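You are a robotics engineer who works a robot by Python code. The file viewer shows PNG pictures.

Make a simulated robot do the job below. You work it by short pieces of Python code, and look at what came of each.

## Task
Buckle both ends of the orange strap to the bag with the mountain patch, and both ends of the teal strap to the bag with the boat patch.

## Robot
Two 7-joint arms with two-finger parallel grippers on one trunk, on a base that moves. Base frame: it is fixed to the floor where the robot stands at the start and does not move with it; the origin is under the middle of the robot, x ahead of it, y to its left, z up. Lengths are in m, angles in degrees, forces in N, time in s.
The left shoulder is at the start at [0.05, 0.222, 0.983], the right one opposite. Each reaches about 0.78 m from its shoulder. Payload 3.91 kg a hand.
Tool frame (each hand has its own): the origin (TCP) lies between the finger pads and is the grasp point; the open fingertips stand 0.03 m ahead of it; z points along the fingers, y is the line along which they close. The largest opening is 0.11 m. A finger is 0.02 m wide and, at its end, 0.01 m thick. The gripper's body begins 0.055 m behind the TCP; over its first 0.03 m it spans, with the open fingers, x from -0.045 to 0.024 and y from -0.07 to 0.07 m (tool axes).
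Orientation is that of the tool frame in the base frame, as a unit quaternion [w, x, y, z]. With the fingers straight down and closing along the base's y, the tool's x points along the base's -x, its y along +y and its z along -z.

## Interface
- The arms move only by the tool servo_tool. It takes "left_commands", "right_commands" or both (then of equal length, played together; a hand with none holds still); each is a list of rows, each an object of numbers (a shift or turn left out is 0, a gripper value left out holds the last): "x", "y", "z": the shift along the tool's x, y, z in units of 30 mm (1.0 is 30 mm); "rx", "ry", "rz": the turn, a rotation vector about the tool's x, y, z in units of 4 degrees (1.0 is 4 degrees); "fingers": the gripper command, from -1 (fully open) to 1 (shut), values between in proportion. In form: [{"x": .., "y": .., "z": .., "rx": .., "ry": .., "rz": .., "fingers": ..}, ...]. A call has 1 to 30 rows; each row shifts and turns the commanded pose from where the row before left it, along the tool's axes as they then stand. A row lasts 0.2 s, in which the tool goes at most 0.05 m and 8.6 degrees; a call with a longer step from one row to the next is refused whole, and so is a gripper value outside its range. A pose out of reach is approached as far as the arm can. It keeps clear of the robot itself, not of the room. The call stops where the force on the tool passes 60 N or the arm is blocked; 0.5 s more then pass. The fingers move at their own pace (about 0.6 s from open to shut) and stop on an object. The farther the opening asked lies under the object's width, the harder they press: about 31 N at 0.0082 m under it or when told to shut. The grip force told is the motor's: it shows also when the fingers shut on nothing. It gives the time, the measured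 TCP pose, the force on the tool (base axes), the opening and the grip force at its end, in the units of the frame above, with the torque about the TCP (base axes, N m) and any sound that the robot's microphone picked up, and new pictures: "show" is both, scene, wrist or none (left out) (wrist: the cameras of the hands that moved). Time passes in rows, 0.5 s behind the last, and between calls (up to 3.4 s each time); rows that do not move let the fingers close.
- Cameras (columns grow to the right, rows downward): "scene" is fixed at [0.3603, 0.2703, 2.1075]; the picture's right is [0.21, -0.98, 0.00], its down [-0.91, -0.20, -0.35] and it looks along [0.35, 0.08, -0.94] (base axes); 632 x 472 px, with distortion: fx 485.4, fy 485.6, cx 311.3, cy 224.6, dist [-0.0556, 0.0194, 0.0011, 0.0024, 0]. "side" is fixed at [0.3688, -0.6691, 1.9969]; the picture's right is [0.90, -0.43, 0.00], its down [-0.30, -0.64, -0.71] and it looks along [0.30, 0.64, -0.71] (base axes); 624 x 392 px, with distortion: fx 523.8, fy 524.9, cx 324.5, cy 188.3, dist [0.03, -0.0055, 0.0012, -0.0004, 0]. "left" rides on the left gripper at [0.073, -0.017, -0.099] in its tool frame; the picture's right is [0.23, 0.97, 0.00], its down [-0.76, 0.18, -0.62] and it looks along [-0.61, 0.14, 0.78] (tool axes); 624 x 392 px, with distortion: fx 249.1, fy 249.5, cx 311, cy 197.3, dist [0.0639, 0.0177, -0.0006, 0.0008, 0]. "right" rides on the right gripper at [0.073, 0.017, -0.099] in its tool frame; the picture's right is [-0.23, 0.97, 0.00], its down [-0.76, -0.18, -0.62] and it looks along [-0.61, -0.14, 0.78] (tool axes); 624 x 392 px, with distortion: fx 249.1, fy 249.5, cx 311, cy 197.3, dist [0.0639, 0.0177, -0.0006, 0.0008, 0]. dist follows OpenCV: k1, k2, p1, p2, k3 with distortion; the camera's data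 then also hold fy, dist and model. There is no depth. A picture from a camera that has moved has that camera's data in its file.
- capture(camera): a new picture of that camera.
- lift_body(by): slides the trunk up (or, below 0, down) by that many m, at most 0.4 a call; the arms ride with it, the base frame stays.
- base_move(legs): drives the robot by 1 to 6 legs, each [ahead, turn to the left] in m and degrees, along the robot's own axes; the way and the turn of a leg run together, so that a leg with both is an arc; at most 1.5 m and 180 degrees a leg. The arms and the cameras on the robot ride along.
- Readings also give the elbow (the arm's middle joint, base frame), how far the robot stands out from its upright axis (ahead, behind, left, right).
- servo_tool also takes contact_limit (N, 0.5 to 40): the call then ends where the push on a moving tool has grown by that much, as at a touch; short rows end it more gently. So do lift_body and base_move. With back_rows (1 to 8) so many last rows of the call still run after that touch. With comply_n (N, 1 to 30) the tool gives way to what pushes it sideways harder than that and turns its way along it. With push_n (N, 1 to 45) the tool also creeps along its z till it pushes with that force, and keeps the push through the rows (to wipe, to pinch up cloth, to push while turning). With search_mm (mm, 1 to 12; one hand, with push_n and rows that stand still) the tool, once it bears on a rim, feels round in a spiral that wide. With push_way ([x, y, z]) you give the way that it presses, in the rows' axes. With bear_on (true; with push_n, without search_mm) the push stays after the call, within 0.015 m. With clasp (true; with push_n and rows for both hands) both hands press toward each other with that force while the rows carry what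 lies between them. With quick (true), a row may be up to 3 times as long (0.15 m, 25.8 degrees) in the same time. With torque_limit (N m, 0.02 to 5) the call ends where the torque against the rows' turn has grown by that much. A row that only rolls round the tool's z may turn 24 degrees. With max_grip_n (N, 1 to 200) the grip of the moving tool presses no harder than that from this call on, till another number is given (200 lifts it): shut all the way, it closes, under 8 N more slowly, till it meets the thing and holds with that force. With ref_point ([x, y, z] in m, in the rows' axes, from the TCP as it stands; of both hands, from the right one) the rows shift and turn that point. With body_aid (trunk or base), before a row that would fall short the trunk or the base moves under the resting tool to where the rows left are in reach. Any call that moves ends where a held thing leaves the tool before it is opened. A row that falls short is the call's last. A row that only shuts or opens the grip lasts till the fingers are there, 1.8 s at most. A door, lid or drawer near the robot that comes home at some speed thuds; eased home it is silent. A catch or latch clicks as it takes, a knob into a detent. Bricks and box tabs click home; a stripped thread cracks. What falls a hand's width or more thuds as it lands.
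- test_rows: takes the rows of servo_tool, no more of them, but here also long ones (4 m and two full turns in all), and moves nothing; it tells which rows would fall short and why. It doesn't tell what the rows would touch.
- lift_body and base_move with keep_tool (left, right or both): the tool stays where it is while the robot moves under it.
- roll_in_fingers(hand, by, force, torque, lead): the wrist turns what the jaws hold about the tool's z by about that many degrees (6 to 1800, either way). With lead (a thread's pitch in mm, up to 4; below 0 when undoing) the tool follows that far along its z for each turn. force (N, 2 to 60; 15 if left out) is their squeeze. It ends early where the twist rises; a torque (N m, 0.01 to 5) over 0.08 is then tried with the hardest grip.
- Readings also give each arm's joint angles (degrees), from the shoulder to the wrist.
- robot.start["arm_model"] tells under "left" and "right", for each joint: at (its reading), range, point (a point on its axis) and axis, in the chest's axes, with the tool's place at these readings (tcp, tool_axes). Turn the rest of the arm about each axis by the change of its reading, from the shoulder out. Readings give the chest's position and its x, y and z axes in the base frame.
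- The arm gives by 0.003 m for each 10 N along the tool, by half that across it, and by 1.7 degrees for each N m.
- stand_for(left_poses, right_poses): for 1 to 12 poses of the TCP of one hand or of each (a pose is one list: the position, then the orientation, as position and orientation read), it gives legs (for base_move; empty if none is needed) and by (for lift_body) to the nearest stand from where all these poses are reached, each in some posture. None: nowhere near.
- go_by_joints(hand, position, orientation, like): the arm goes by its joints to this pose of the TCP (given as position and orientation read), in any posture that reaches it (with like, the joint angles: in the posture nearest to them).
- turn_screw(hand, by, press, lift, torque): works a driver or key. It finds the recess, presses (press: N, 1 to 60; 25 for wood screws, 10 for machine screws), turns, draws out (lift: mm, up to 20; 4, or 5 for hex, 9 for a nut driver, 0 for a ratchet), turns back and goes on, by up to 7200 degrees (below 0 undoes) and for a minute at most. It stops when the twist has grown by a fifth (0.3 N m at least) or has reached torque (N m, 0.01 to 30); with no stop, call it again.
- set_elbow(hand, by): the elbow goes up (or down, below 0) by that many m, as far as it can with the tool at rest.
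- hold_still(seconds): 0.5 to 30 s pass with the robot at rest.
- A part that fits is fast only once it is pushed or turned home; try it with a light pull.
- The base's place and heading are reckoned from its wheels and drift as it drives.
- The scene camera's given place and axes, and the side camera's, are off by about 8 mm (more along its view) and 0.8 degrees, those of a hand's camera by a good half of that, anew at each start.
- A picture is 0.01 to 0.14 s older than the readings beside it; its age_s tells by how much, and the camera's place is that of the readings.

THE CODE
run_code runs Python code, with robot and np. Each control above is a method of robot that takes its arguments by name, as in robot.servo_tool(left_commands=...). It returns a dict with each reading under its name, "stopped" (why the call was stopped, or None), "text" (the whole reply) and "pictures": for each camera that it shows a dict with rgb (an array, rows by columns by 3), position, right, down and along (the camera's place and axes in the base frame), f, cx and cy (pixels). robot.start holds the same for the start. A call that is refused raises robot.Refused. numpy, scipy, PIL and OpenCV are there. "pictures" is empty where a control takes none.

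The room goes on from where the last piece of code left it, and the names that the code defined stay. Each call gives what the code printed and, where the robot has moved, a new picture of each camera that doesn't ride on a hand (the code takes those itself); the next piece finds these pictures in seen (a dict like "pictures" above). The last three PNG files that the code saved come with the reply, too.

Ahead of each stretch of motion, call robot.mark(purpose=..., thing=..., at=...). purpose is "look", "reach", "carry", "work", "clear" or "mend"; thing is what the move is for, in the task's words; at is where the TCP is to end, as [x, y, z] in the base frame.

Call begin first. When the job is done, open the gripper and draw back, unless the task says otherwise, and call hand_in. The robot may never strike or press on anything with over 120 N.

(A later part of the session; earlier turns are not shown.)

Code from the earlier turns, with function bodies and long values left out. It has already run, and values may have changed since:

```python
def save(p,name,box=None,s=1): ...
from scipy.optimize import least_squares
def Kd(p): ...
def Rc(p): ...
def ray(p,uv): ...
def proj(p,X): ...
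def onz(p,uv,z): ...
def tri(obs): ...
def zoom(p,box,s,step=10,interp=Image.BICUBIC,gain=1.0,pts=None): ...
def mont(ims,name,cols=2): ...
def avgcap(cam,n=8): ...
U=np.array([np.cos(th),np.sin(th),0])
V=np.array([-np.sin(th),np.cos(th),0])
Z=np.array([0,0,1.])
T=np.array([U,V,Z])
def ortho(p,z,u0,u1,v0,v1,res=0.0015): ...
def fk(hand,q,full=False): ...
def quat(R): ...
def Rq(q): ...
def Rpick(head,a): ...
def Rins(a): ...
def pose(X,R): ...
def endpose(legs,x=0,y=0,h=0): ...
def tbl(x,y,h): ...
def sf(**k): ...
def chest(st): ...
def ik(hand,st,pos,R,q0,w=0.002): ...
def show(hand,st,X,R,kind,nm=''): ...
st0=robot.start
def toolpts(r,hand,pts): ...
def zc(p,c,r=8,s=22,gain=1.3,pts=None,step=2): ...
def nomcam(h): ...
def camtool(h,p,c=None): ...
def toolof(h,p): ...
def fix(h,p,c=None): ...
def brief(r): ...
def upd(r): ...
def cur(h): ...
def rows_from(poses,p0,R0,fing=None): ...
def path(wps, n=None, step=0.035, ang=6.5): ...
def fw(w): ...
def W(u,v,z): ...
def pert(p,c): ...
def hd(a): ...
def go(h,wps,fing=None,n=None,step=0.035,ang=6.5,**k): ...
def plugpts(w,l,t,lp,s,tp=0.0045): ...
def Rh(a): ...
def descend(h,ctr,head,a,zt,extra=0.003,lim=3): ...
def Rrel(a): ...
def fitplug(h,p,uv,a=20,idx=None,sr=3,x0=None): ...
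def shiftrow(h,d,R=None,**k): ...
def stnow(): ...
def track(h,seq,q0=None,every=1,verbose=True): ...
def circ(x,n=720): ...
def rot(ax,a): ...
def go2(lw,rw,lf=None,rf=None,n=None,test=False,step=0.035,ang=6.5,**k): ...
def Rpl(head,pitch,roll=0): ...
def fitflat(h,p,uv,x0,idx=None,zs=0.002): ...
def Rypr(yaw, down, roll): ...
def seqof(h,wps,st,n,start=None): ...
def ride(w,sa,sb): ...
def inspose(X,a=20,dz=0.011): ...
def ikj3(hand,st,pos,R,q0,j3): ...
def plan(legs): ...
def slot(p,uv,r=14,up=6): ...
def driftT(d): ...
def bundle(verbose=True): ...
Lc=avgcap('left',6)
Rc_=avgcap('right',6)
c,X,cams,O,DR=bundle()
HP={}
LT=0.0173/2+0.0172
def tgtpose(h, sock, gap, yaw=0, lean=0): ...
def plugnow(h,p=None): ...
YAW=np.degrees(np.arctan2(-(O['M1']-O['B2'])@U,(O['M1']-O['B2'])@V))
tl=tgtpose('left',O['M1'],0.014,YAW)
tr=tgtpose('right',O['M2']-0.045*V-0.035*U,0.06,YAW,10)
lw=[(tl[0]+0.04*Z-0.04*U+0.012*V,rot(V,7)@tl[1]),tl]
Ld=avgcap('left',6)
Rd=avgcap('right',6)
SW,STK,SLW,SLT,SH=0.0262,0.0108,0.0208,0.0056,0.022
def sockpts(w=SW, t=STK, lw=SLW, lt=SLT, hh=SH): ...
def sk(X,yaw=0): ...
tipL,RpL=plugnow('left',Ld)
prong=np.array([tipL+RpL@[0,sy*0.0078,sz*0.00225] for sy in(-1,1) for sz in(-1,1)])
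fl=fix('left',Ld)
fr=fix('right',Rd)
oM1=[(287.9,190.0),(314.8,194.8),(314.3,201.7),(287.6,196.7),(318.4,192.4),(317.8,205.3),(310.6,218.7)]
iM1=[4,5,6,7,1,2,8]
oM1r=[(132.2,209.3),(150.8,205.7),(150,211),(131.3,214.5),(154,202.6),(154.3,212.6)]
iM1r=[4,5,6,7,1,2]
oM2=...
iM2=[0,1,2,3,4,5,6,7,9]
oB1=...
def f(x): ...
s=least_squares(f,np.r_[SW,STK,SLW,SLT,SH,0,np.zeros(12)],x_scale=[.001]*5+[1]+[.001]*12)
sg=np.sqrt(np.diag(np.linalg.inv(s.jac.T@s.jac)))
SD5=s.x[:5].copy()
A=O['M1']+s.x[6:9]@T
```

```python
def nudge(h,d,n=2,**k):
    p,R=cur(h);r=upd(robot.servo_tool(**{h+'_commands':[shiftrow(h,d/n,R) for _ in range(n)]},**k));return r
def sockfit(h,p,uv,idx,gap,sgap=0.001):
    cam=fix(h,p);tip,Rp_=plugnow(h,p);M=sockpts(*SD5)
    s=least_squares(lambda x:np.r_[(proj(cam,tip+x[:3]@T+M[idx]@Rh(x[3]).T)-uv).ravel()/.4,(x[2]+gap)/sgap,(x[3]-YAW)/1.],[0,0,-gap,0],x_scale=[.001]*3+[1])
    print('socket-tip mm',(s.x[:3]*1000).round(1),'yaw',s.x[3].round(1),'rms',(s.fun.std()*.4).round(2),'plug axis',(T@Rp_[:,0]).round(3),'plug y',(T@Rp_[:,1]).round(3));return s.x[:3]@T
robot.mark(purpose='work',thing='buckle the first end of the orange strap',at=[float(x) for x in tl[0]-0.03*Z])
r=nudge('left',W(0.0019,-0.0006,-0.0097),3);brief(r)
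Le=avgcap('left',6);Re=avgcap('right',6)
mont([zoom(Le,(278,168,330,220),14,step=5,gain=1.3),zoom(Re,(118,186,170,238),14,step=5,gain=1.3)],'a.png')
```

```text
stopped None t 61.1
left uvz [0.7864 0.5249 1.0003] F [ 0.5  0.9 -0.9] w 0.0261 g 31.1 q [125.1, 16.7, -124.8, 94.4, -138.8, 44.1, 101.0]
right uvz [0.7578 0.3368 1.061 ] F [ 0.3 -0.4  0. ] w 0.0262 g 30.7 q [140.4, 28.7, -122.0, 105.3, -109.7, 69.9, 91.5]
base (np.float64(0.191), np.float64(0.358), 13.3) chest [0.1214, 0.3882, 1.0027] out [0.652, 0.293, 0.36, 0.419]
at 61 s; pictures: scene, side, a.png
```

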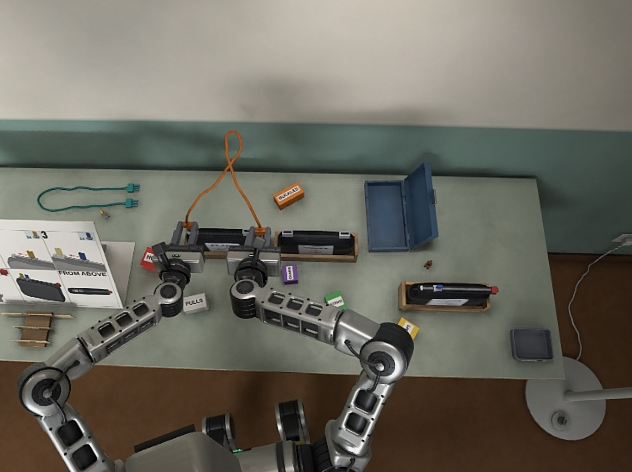

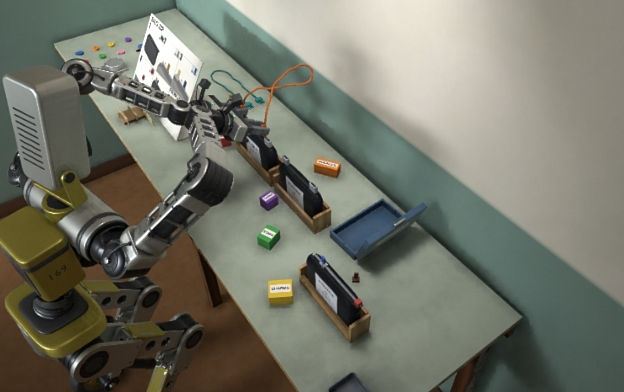

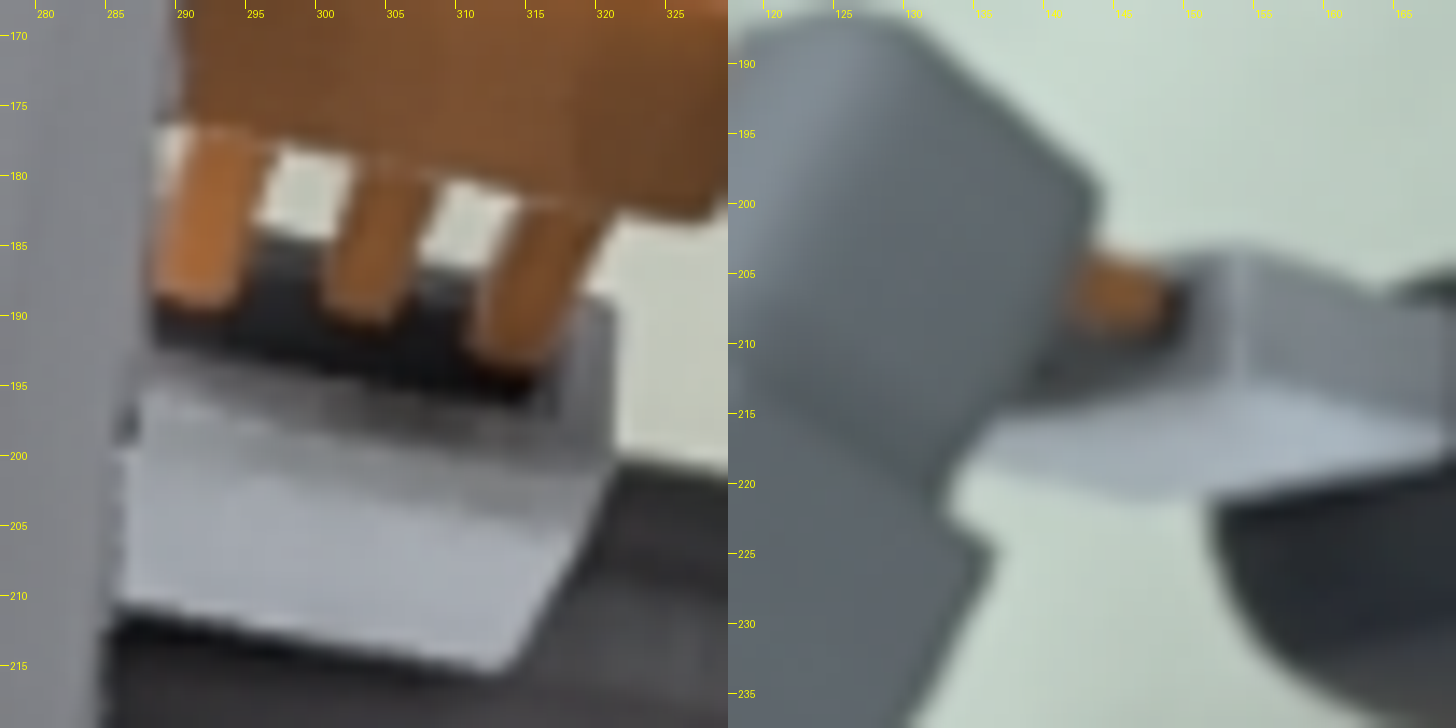

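```python
d=sockfit('left',Le,[(317.2,197.3),(288.3,192.2),(321.7,188.3),(321.3,201.5),(313.3,215.9)],[6,7,1,2,8],0.0027,0.0006)
```

```text
socket-tip mm [-0.3 -0.6 -2.6] yaw 0.6 rms 0.19 plug axis [-0.002 -0.001 -1.   ] plug y [ 0.003 -1.     0.001]
at 61 s; pictures: none, as the robot has not moved
```

```python
p0,R0=cur('left')
rows=[shiftrow('left',W(-0.0002,-0.0005,-0.0005),R0)]+[shiftrow('left',-0.002*Z,R0) for _ in range(10)]
r=upd(robot.servo_tool(left_commands=rows,contact_limit=8));brief(r);print(T@(cur('left')[0]-p0),r['left_torque']);print(r['text'][-400:])
Lf_=avgcap('left',4);Rf_=avgcap('right',4)
mont([zoom(Lf_,(275,140,355,220),9,step=5,gain=1.3),zoom(Rf_,(110,170,190,250),9,step=5,gain=1.3)],'a.png')
```

```text
stopped stopped in row 11 (left hand): the force on the tool changed by as much as was asked; the commanded pose now lies on the row's line, as far along as the tool got t 64.0
left uvz [0.7848 0.5252 0.9856] F [-0.4  0.3  0.5] w 0.0261 g 31.2 q [123.3, 16.8, -125.0, 95.2, -142.5, 45.2, 103.6]
right uvz [0.7578 0.3368 1.061 ] F [-0.3  0.2 -0.4] w 0.0262 g 30.8 q [140.3, 28.7, -122.1, 105.4, -109.8, 69.9, 91.6]
base (np.float64(0.191), np.float64(0.358), 13.3) chest [0.1211, 0.3875, 1.0054] out [0.651, 0.293, 0.361, 0.419]
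[ 0.00081936 -0.00029266 -0.01542733] [0.06, -0.01, 0.0]
el left (down, up): [-0.247, 0.235]
robot x, y, heading: [0.1209, 0.3878, 24.1]
stands out: [0.651, 0.293, 0.361, 0.419]
chest position: [0.1211, 0.3875, 1.0054]
chest axes: [[0.9121, 0.4099, 0.0], [-0.4099, 0.9121, 0.0], [0.0, 0.0, 1.0]]
stopped in row 11 (left hand): the force on the tool changed by as much as was asked; the commanded pose now lies on the row's line, as far along as the tool got
at 64 s; pictures: scene, side, a.png
```

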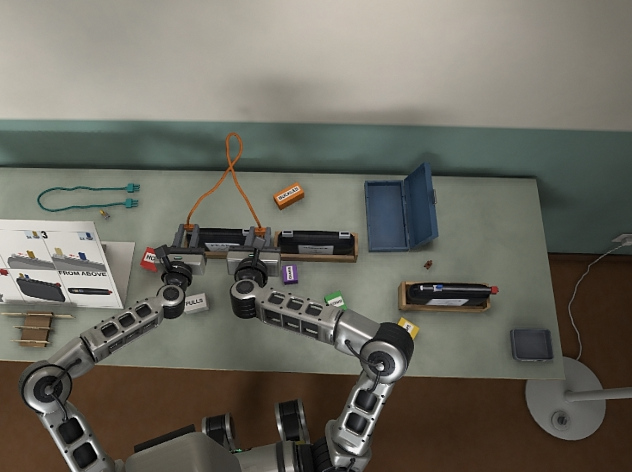

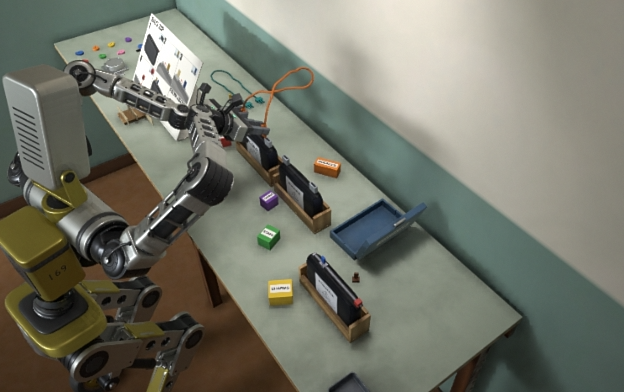

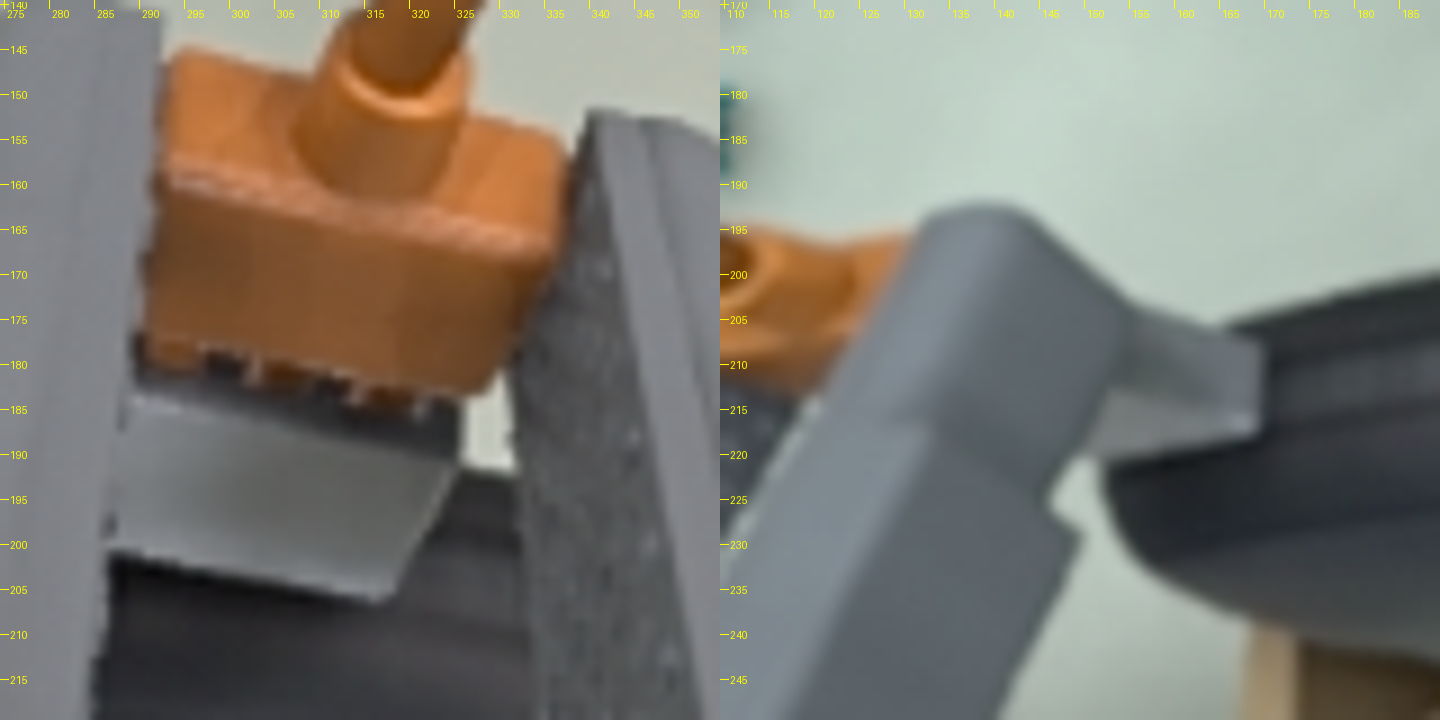

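```python
p1,R0=cur('left')
r=upd(robot.servo_tool(left_commands=[shiftrow('left',-0.0013*Z,R0) for _ in range(9)],contact_limit=25));brief(r);print(T@(cur('left')[0]-p0),r['left_torque']);print(r['text'][-300:]);print([k for k in r if k not in st0])
Lg=avgcap('left',4);Rg_=avgcap('right',4)
mont([zoom(Lg,(275,140,355,220),9,step=5,gain=1.3),zoom(Rg_,(110,170,190,250),9,step=5,gain=1.3)],'a.png')
```

```text
stopped None t 66.0
left uvz [0.7848 0.5247 0.9844] F [-0.8 -1.  14.5] w 0.0261 g 31.2 q [122.1, 17.3, -124.5, 95.6, -145.1, 46.1, 104.7]
right uvz [0.7573 0.3361 1.0625] F [-0.5 -0.3 -0.1] w 0.0262 g 30.5 q [140.3, 28.7, -122.1, 105.4, -109.9, 69.9, 91.7]
base (np.float64(0.191), np.float64(0.358), 13.3) chest [0.1211, 0.3861, 1.0049] out [0.651, 0.293, 0.363, 0.419]
[-1.00464843e-03 -9.48249995e-05 -1.68196566e-02] [0.05, -0.38, -0.05]
bout the tool's z of: [300.0, -120.0]
trunk travel left (down, up): [-0.247, 0.235]
robot x, y, heading: [0.1209, 0.3878, 24.1]
stands out: [0.651, 0.293, 0.363, 0.419]
chest position: [0.1211, 0.3861, 1.0049]
chest axes: [[0.9122, 0.4098, 0.0015], [-0.4098, 0.9122, 0.0001], [-0.0014, -0.0007, 1.0]]
["left joints allow a turn about the tool's z of"]
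at 66 s; pictures: scene, side, a.png
```

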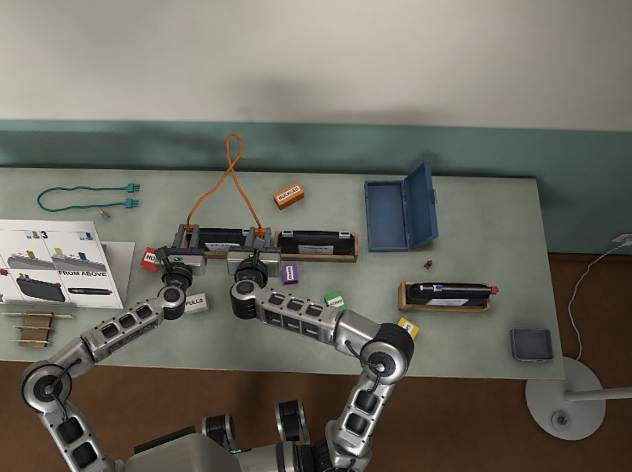

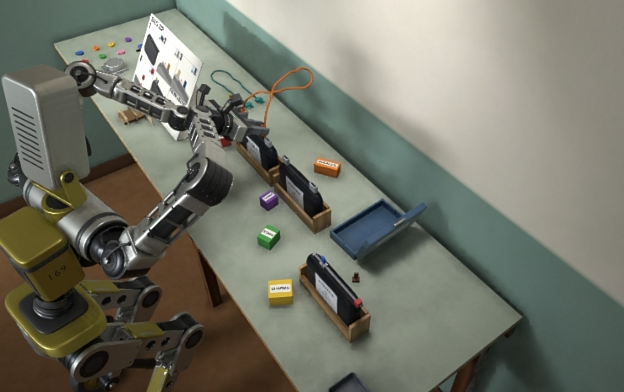

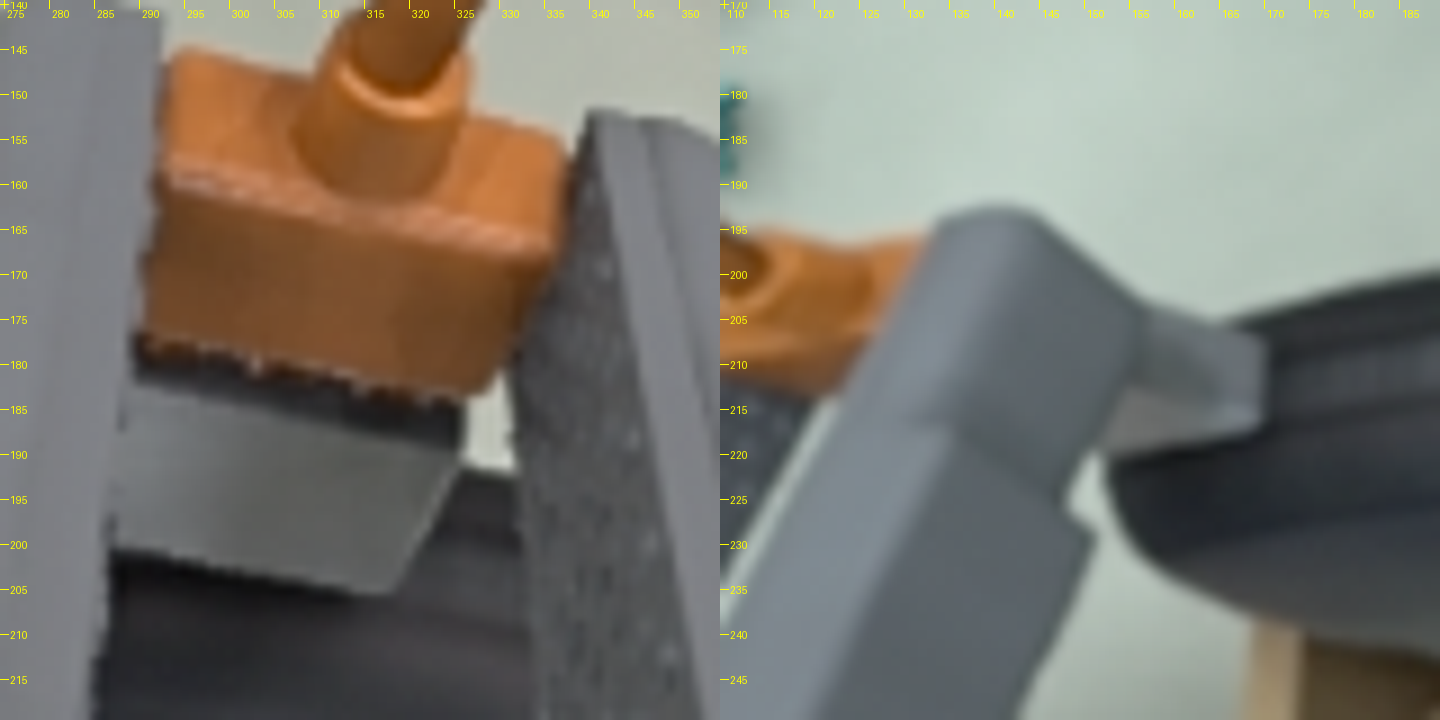

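```python
p1,R0=cur('left')
r=upd(robot.servo_tool(left_commands=[shiftrow('left',-0.0013*Z,R0) for _ in range(7)],contact_limit=15));brief(r);print(T@(cur('left')[0]-p0),r['left_torque']);print(r['text'][-200:]);print([k for k in r if k not in st0])
Lg=avgcap('left',4);Rg_=avgcap('right',4)
mont([zoom(Lg,(275,140,355,220),9,step=5,gain=1.3),zoom(Rg_,(110,170,190,250),9,step=5,gain=1.3)],'a.png')
```

```text
stopped None t 67.8
left uvz [0.7852 0.5253 0.9806] F [-0.1  1.1 19.1] w 0.0261 g 31.3 q [121.0, 17.3, -124.2, 95.7, -146.9, 47.0, 105.6]
right uvz [0.7569 0.3361 1.0629] F [ 0.1 -0.   0.3] w 0.0262 g 31.0 q [140.3, 28.7, -122.1, 105.4, -109.9, 69.9, 91.7]
base (np.float64(0.191), np.float64(0.358), 13.3) chest [0.1207, 0.3861, 1.0049] out [0.651, 0.293, 0.363, 0.419]
heard snap
[ 0.00030263 -0.00018276 -0.02200494] [0.05, -0.43, 0.05]
209, 0.3878, 24.1]
stands out: [0.651, 0.293, 0.363, 0.419]
chest position: [0.1207, 0.3861, 1.0049]
chest axes: [[0.9121, 0.4099, 0.0021], [-0.4099, 0.9121, 0.0], [-0.0019, -0.0008, 1.0]]
heard: snap
["left joints allow a turn about the tool's z of", 'heard']
at 68 s; pictures: scene, side, a.png
```

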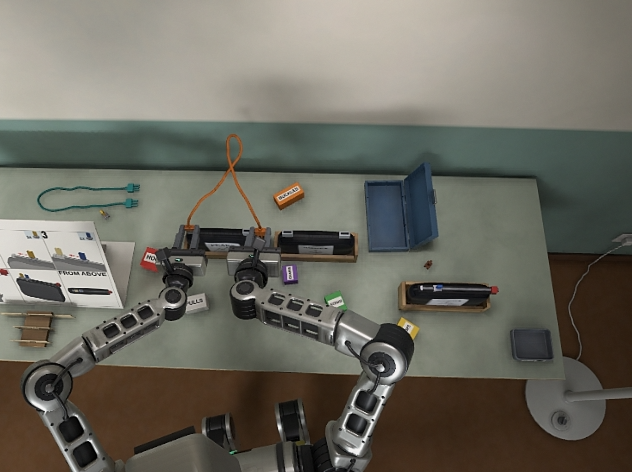

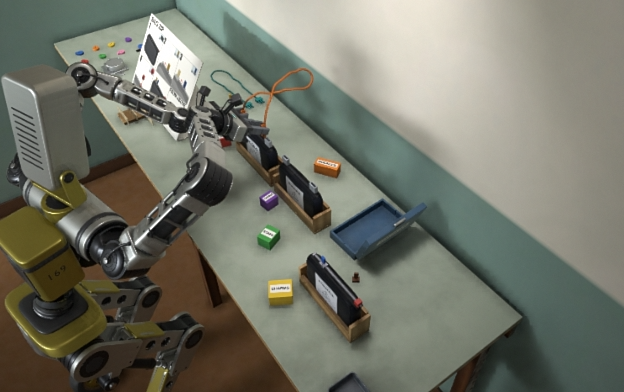

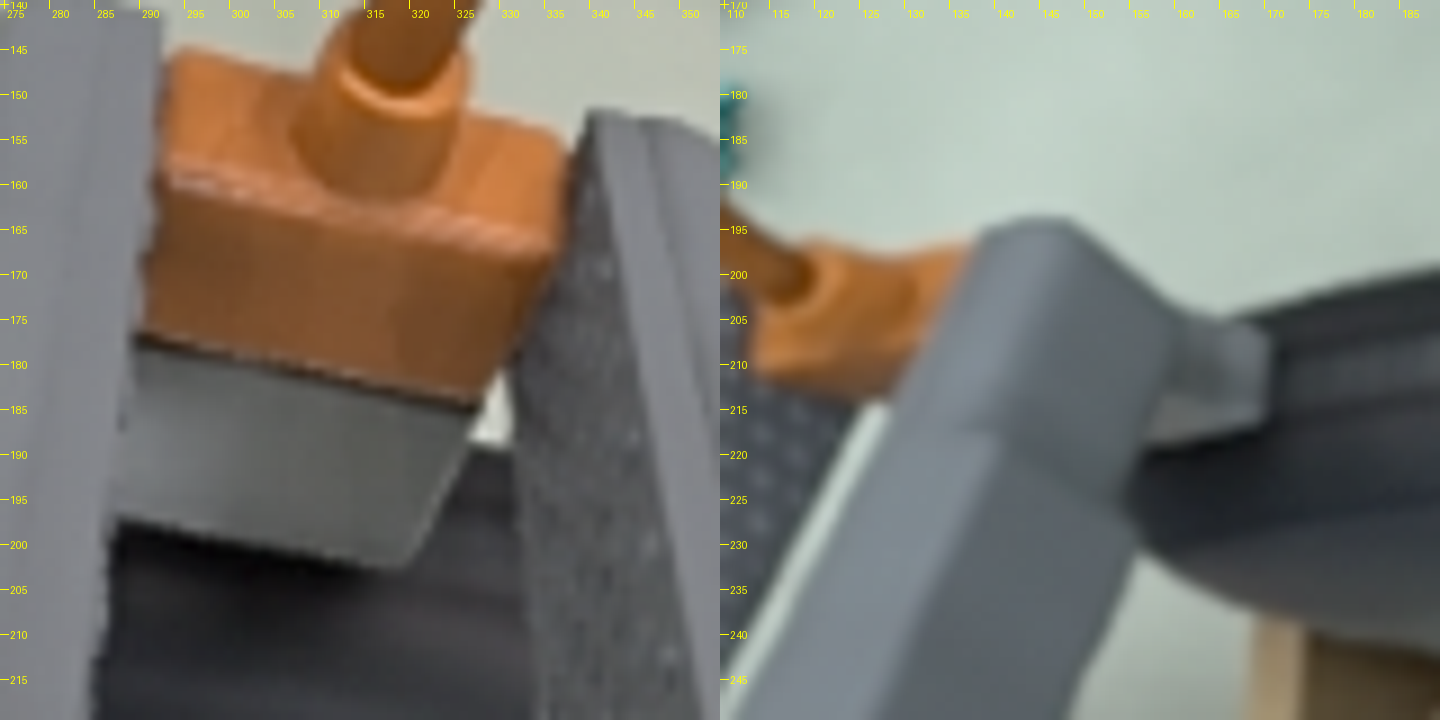

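```python
p1,R0=cur('left')
r=upd(robot.servo_tool(left_commands=[shiftrow('left',dz*Z,R0) for dz in (0.005,0.005,0.004,0.002,0.0015)]));brief(r);print(T@(cur('left')[0]-p0))
Lh=avgcap('left',4);Rh_=avgcap('right',4)
mont([zoom(Lh,(275,140,355,220),9,step=5,gain=1.3),zoom(Rh_,(110,170,190,250),9,step=5,gain=1.3)],'a.png')
```

```text
stopped None t 69.2
left uvz [0.7857 0.5238 0.982 ] F [ 0.3 -0.5 -1.8] w 0.0261 g 30.7 q [122.8, 16.8, -124.9, 95.2, -142.5, 45.3, 103.3]
right uvz [0.7579 0.3375 1.0619] F [-0.4  0.1 -0.4] w 0.0262 g 31.3 q [140.3, 28.7, -122.1, 105.4, -109.9, 69.9, 91.7]
base (np.float64(0.191), np.float64(0.358), 13.3) chest [0.122, 0.388, 1.0051] out [0.652, 0.293, 0.36, 0.419]
[ 5.56739455e-05 -7.49946781e-04 -1.80889388e-02]
at 69 s; pictures: scene, side, a.png
```

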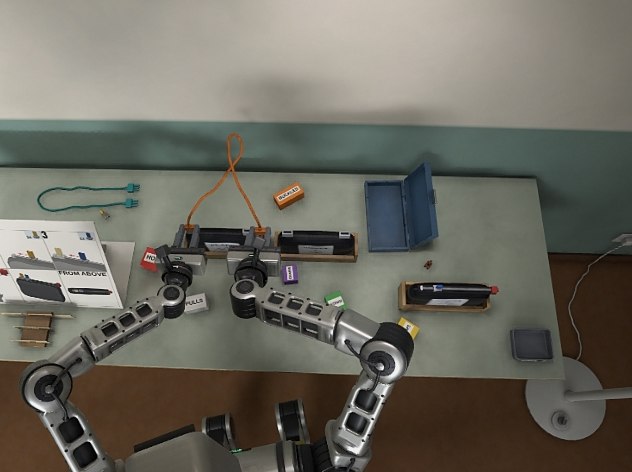

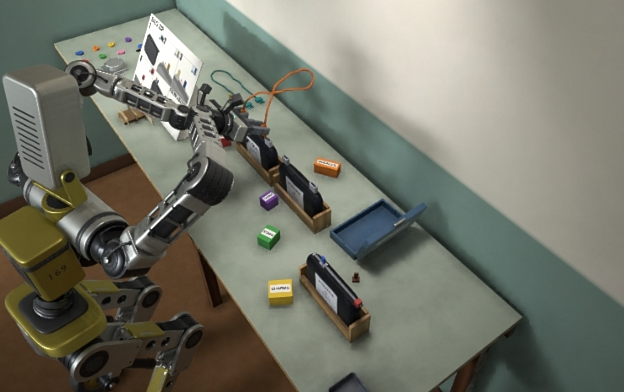

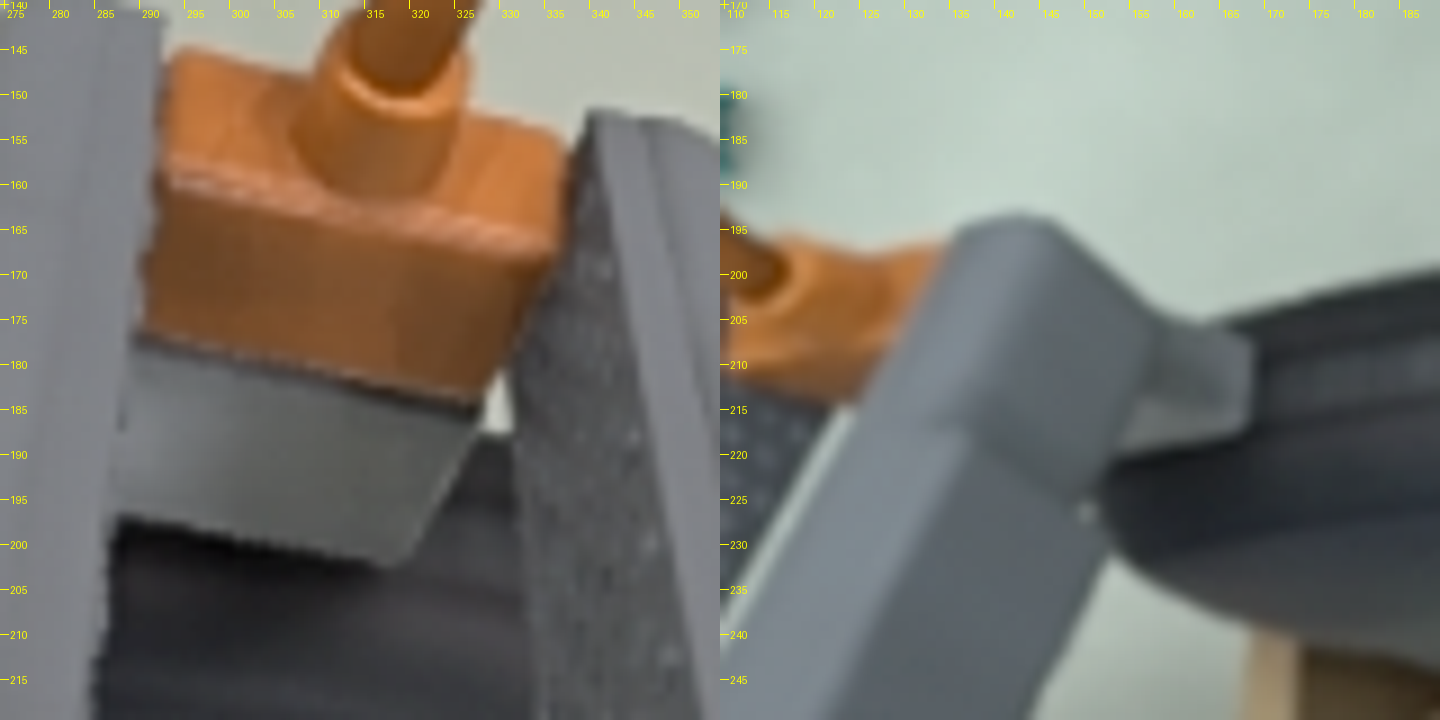

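```python
robot.mark(purpose='clear',thing='first end of the orange strap',at=[float(x) for x in W(0.72,0.575,1.035)])
p1,R0=cur('left')
r=upd(robot.servo_tool(left_commands=[shiftrow('left',-0.0028*Z,R0),dict(fingers=fw(0.055)),shiftrow('left',-0.012*R0[:,2],R0,fingers=fw(0.055))]));brief(r)
M2o=O['M2']+W(0.0014,-0.0004,0.0005)
tr=tgtpose('right',M2o,0.010,YAW)
lw=[(p1-0.04*R0[:,2],R0),(W(0.715,0.575,1.035),rot(V,5)@R0)]
rw=[(tr[0]+0.02*Z-0.006*U-0.006*V,rot(V,3)@tr[1]),tr]
robot.mark(purpose='carry',thing='second end of the orange strap to the mountain bag socket',at=[float(x) for x in tr[0]])
r=go2(lw,rw,step=0.018,ang=4)
Li=avgcap('left',6);Ri=avgcap('right',6)
mont([zoom(Li,(0,0,624,300),2,step=50),zoom(Ri,(0,0,624,300),2,step=50)],'a.png',1)
fl=fix('left',Li);fr=fix('right',Ri);tipR,RpR=plugnow('right',Ri)
c_=proj(fl,M2o)[0].astype(int)
mont([zoom(Ri,(294,170,346,222),14,step=5,gain=1.2),zoom(Li,(c_[0]-26,c_[1]-26,c_[0]+26,c_[1]+26),14,step=5,gain=1.2)],'b.png')
```

```text
stopped None t 70.4
left uvz [0.7733 0.5246 0.9836] F [-0.6 -1.   0.4] w 0.0548 g 0.1 q [123.3, 18.5, -124.2, 98.3, -143.2, 46.9, 104.1]
right uvz [0.7577 0.3374 1.0618] F [-0.6 -0.4 -0.8] w 0.0262 g 31.2 q [140.2, 28.7, -122.1, 105.4, -109.9, 69.9, 91.7]
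base (np.float64(0.191), np.float64(0.358), 13.3) chest [0.1219, 0.3879, 1.0051] out [0.644, 0.293, 0.368, 0.419]
stopped None t 72.4
left uvz [0.7142 0.5763 1.0341] F [ 0.3 -0.3  0.4] w 0.0548 g 0.2 q [136.2, 31.8, -124.7, 109.8, -125.8, 45.3, 88.2]
right uvz [0.7872 0.3823 1.0077] F [-0.4 -0.2 -0.8] w 0.0262 g 30.9 q [130.2, 19.2, -126.0, 102.3, -129.1, 70.0, 108.4]
base (np.float64(0.191), np.float64(0.358), 13.3) chest [0.1218, 0.388, 1.0046] out [0.621, 0.293, 0.435, 0.371]
left miss [1.5 1.2 0.9] 0.3 elb [0.34 0.77 1.19]
right miss [-0.3 -0.5 -1.3] 0.3 elb [0.53 0.12 1.18]
at 73 s; pictures: scene, side, a.png, b.png
```

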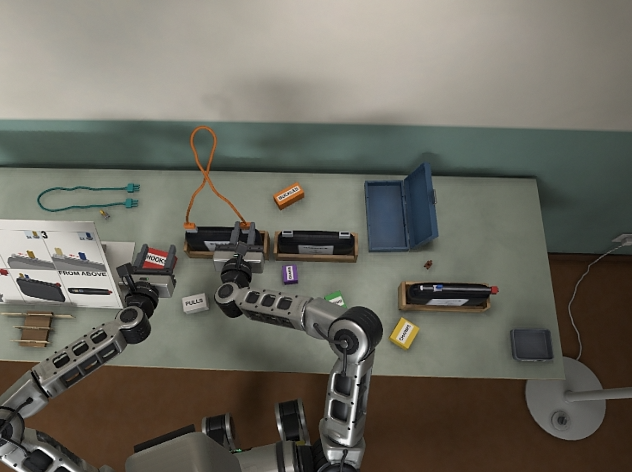

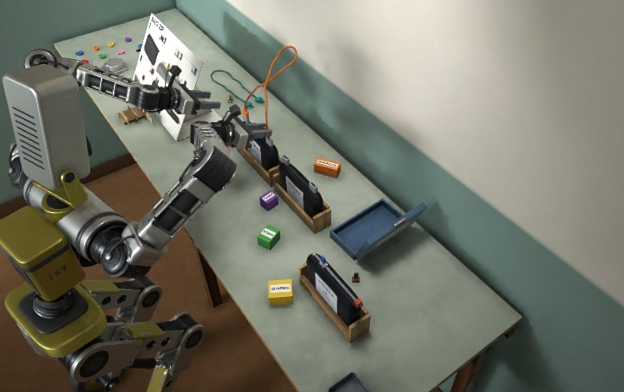

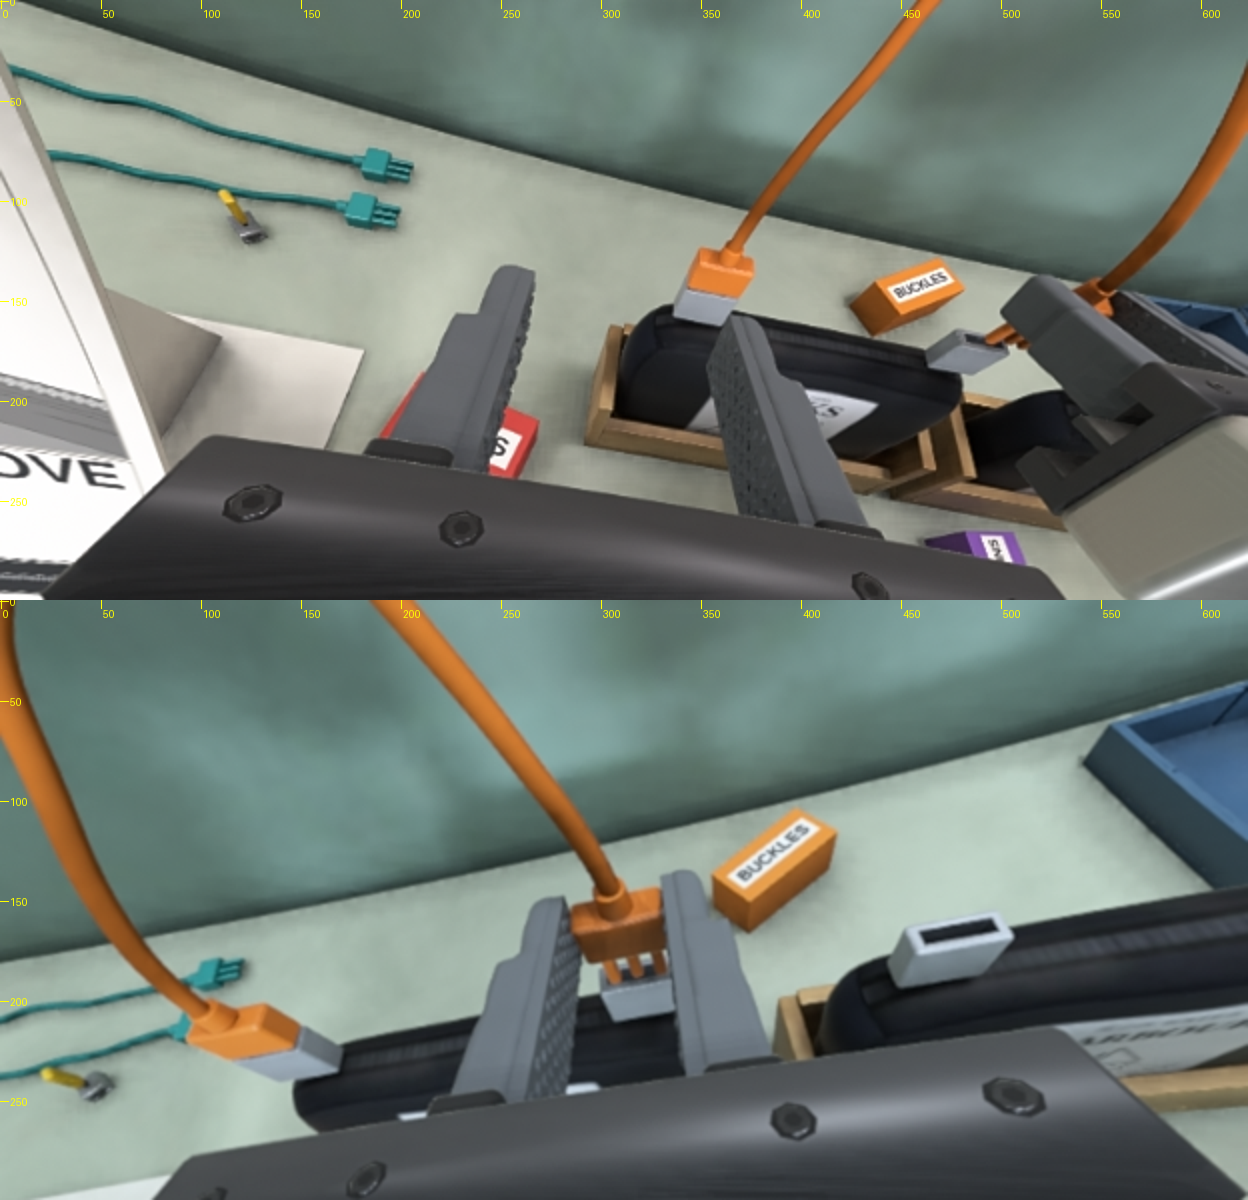

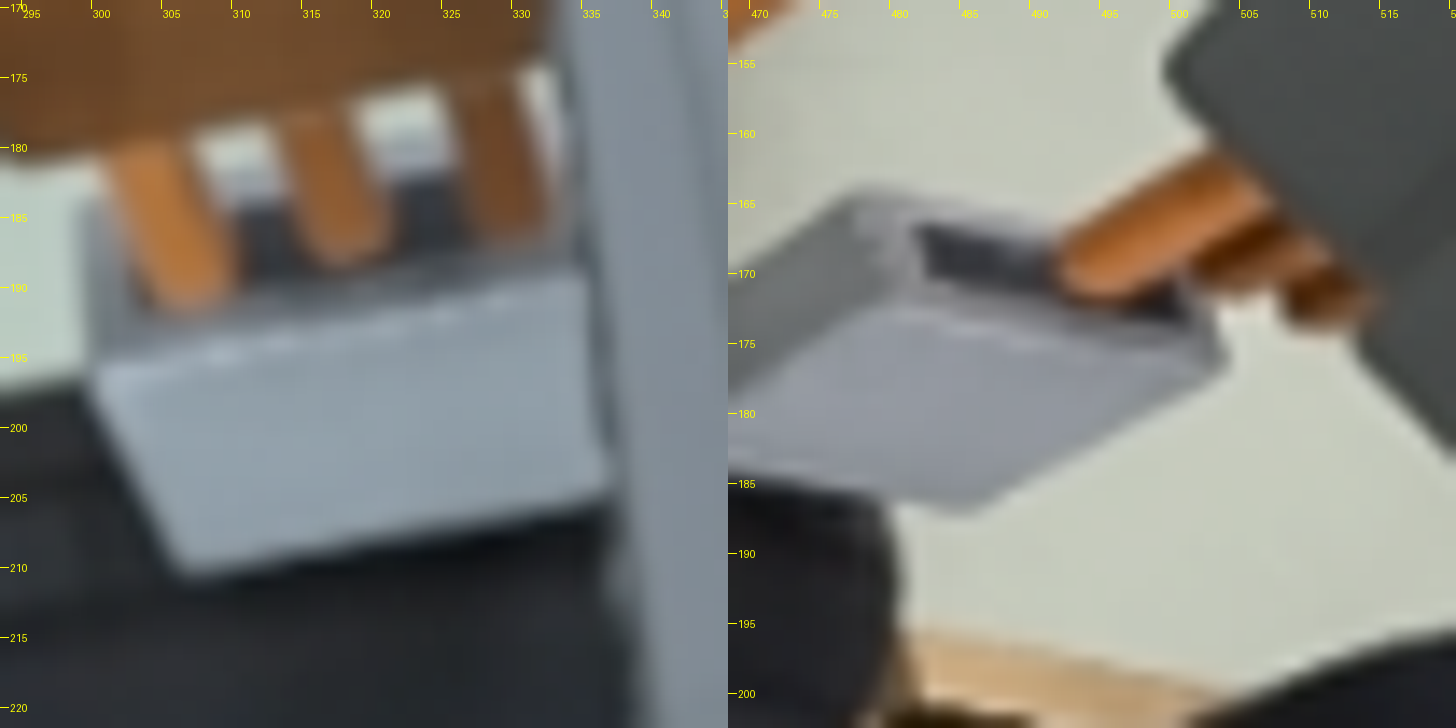

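```python
def jointfit(h,p,uv,idx,oh,op,ouv,oidx,ppts,puv,gap):
    cam=fix(h,p);oc=fix(oh,op);tip,Rp_=plugnow(h,p);M=sockpts(*SD5)
    def f(x):
        K=tip+x[:3]@T+M@(Rh(x[3])@rot([0,1,0],x[7])).T;o2=pert(oc,np.r_[x[4:7],0,0,0])
        return np.r_[(proj(cam,K[idx])-uv).ravel()/.4,(proj(o2,K[oidx])-ouv).ravel()/.4,(proj(o2,tip+np.array(ppts)@Rp_.T)-puv).ravel()/.6,x[4:7]/.002,(x[3]-YAW)/1.,x[7]/1.5,(x[2]+gap)/0.002]
    s=least_squares(f,[0,0,-gap,0,0,0,0,0],x_scale=[.001]*3+[1]+[.001]*3+[1]);sg=np.sqrt(np.diag(np.linalg.inv(s.jac.T@s.jac)))
    print('socket-tip mm',(s.x[:3]*1000).round(1),'+-',(sg[:3]*1000).round(1),'yaw',s.x[3].round(1),'lean',s.x[7].round(1),'cam',(s.x[4:7]*1000).round(1),'rms',s.fun.std().round(2),'axis',(T@Rp_[:,0]).round(3),(T@Rp_[:,1]).round(3));return s.x[:3]@T
uvR=[(298.5,183.6),(299.7,197),(306.3,211.2),(303.3,192),(337.7,205.3)];iR=[0,3,9,7,8]
d=jointfit('right',Ri,uvR,iR,'left',Li,[(481.5,166.2),(482.7,170.6),(501.7,174.4),(477.3,163.3),(504.6,177.3),(485.5,187.6)],[4,7,6,0,2,8],
  [[0,-.0096,-.00225],[0,-.0096,.00225],[0,.0096,.00225]],[(491.5,167.3),(492.5,171.4),(512,174.9)],0.009)
_=sockfit('right',Ri,uvR,iR,0.009,0.001)
```

```text
socket-tip mm [ 5.1  2.4 -7.8] +- [0.3 0.1 0.3] yaw 0.1 lean 1.5 cam [-1.2 -2.4 -0.8] rms 0.94 axis [-0.001  0.    -1.   ] [ 0.007 -1.    -0.   ]
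socket-tip mm [ 5.6  2.6 -9.3] yaw -0.4 rms 0.52 plug axis [-0.001  0.    -1.   ] plug y [ 0.007 -1.    -0.   ]
at 73 s; pictures: none, as the robot has not moved
```

```python
def align(h,d,gap,lean=0,yaw=0,n=3):
    p,R=cur(h);tip,_=plugnow(h);dR=rot(Z,yaw)@rot(V,lean)
    p2=tip+d+gap*Z+dR@(p-tip)
    r=upd(robot.servo_tool(**{h+'_commands':rows_from(path([(p,R),(p2,dR@R)],n),p,R)}));brief(r);return r
robot.mark(purpose='work',thing='buckle the second end of the orange strap',at=[float(x) for x in tr[0]+d-0.02*Z])
r=align('right',d,0.0025,lean=1.5,yaw=-0.3)
Lj=avgcap('left',6);Rj=avgcap('right',6)
mont([zoom(Rj,(294,170,346,222),14,step=5,gain=1.2),zoom(Lj,(c_[0]-26,c_[1]-26,c_[0]+26,c_[1]+26),14,step=5,gain=1.2)],'b.png')
```

```text
stopped None t 73.7
left uvz [0.7143 0.5761 1.0342] F [ 0.2 -0.5  0.3] w 0.0548 g 0.1 q [136.2, 31.7, -124.7, 109.8, -125.8, 45.4, 88.3]
right uvz [0.7932 0.3836 1.0018] F [0. 0. 0.] w 0.0262 g 31.1 q [129.1, 18.6, -125.7, 100.0, -127.4, 69.3, 106.8]
base (np.float64(0.191), np.float64(0.358), 13.3) chest [0.1218, 0.388, 1.0046] out [0.627, 0.293, 0.435, 0.368]
at 74 s; pictures: scene, side, b.png
```

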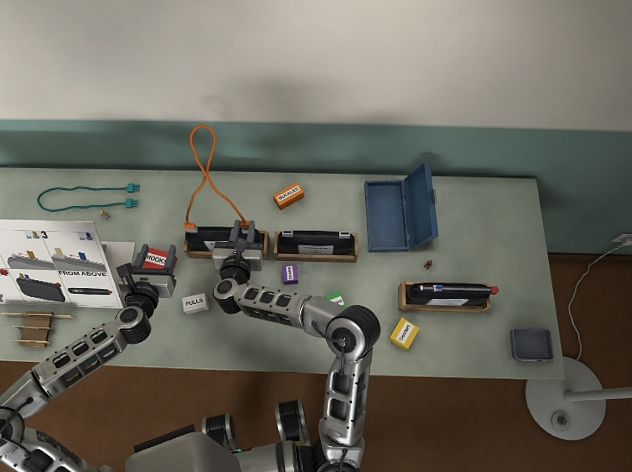

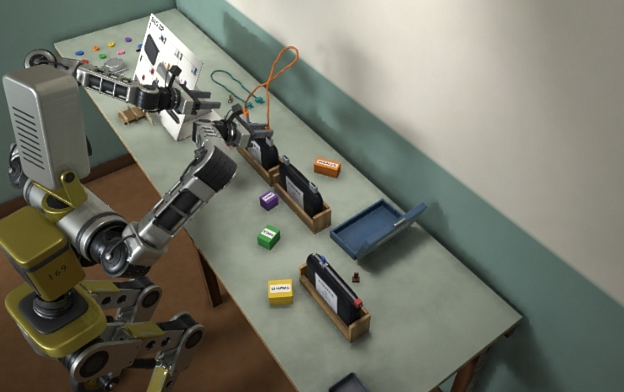

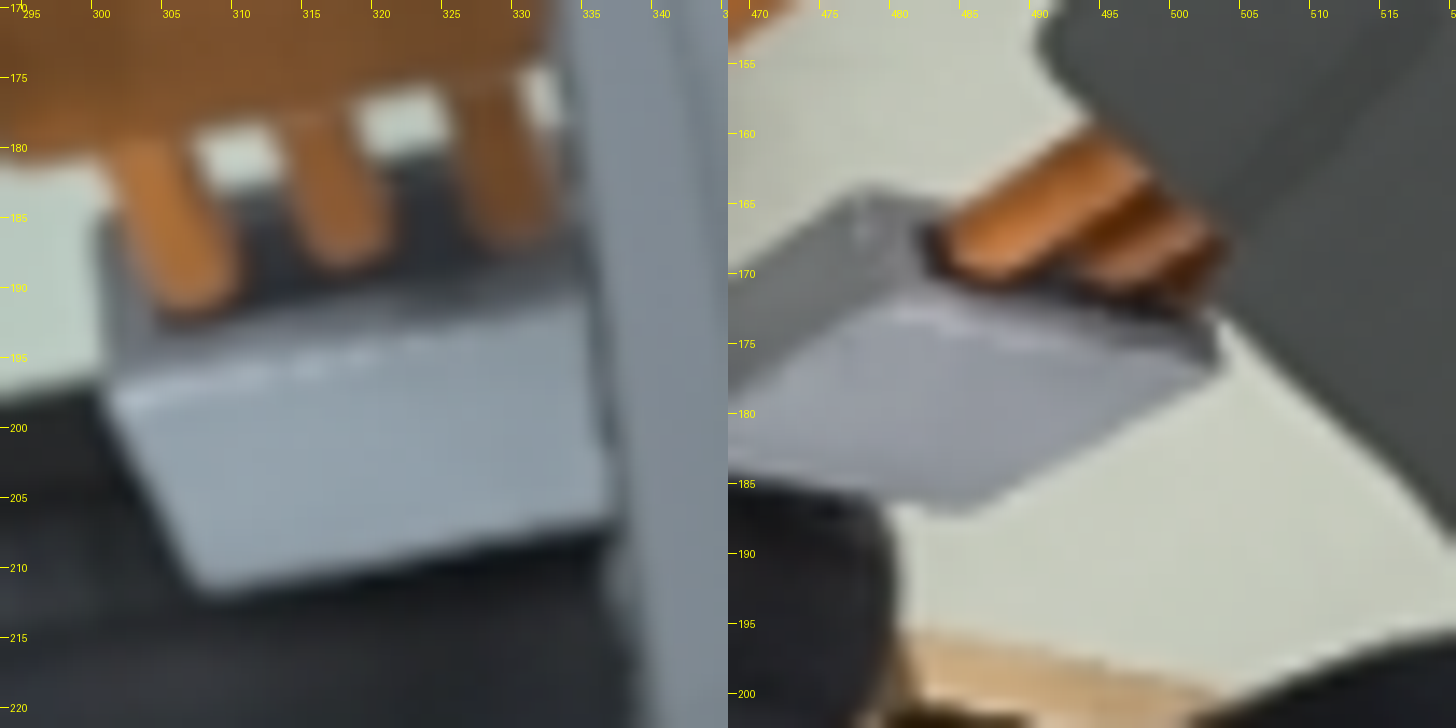

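```python
d=jointfit('right',Rj,[(299.9,184.6),(300.9,198.6),(307.6,212.8),(304.6,193.8),(338.5,207)],iR,'left',Lj,[(481.5,166.2),(482.7,170.6),(501.7,174.4),(477.3,163.3),(504.6,177.3),(485.5,187.6)],[4,7,6,0,2,8],
  [[0,-.0096,-.00225],[0,-.0096,.00225],[0,.0096,.00225]],[(483.7,166),(484.8,170.2),(502.3,173)],0.0025)
def insert(h,d):
    p0,R0=cur(h);ax=plugnow(h)[1][:,0];gap=d@ax;lat=d-gap*ax
    rows=[shiftrow(h,lat+0.0005*ax,R0)]+[shiftrow(h,(gap+0.0105)/5*ax,R0) for _ in range(5)]
    r=upd(robot.servo_tool(**{h+'_commands':rows},contact_limit=7));dep=(cur(h)[0]-p0)@ax-gap
    print('entered mm',round(dep*1000,1),r['stopped'],r[h+'_wrist_force'])
    if r['stopped'] or dep<0.007: brief(r);return r,p0
    r=upd(robot.servo_tool(**{h+'_commands':[shiftrow(h,0.0025*ax,R0) for _ in range(9)]},contact_limit=30));brief(r)
    print('depth mm',round(((cur(h)[0]-p0)@ax-gap)*1000,1));return r,p0
if abs(d@U)<0.0015 and abs(d@V)<0.0015:
    r,p0=insert('right',d)
    Lk=avgcap('left',4);Rk=avgcap('right',4)
    mont([zoom(Rk,(270,140,350,220),9,step=5,gain=1.3),zoom(Lk,(450,130,530,210),9,step=5,gain=1.3)],'a.png')
```

```text
socket-tip mm [ 0.   0.6 -2. ] +- [0.2 0.1 0.3] yaw -0.5 lean 1.6 cam [-1.2 -1.6  0.1] rms 1.51 axis [-0.028  0.001 -1.   ] [-0.003 -1.    -0.001]
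entered mm 6.0 None [-0.3, 0.9, 6.4]
stopped None t 75.3
left uvz [0.7138 0.5761 1.0345] F [ 0.3 -0.6 -0.2] w 0.0548 g 0.0 q [136.2, 31.7, -124.7, 109.8, -125.9, 45.4, 88.4]
right uvz [0.7937 0.3841 0.9942] F [-0.1  0.9  6.4] w 0.0262 g 31.5 q [128.7, 17.9, -127.1, 100.6, -128.9, 69.1, 109.1]
base (np.float64(0.191), np.float64(0.358), 13.3) chest [0.1206, 0.3874, 1.0058] out [0.627, 0.293, 0.435, 0.365]
at 76 s; pictures: scene, side, a.png
```

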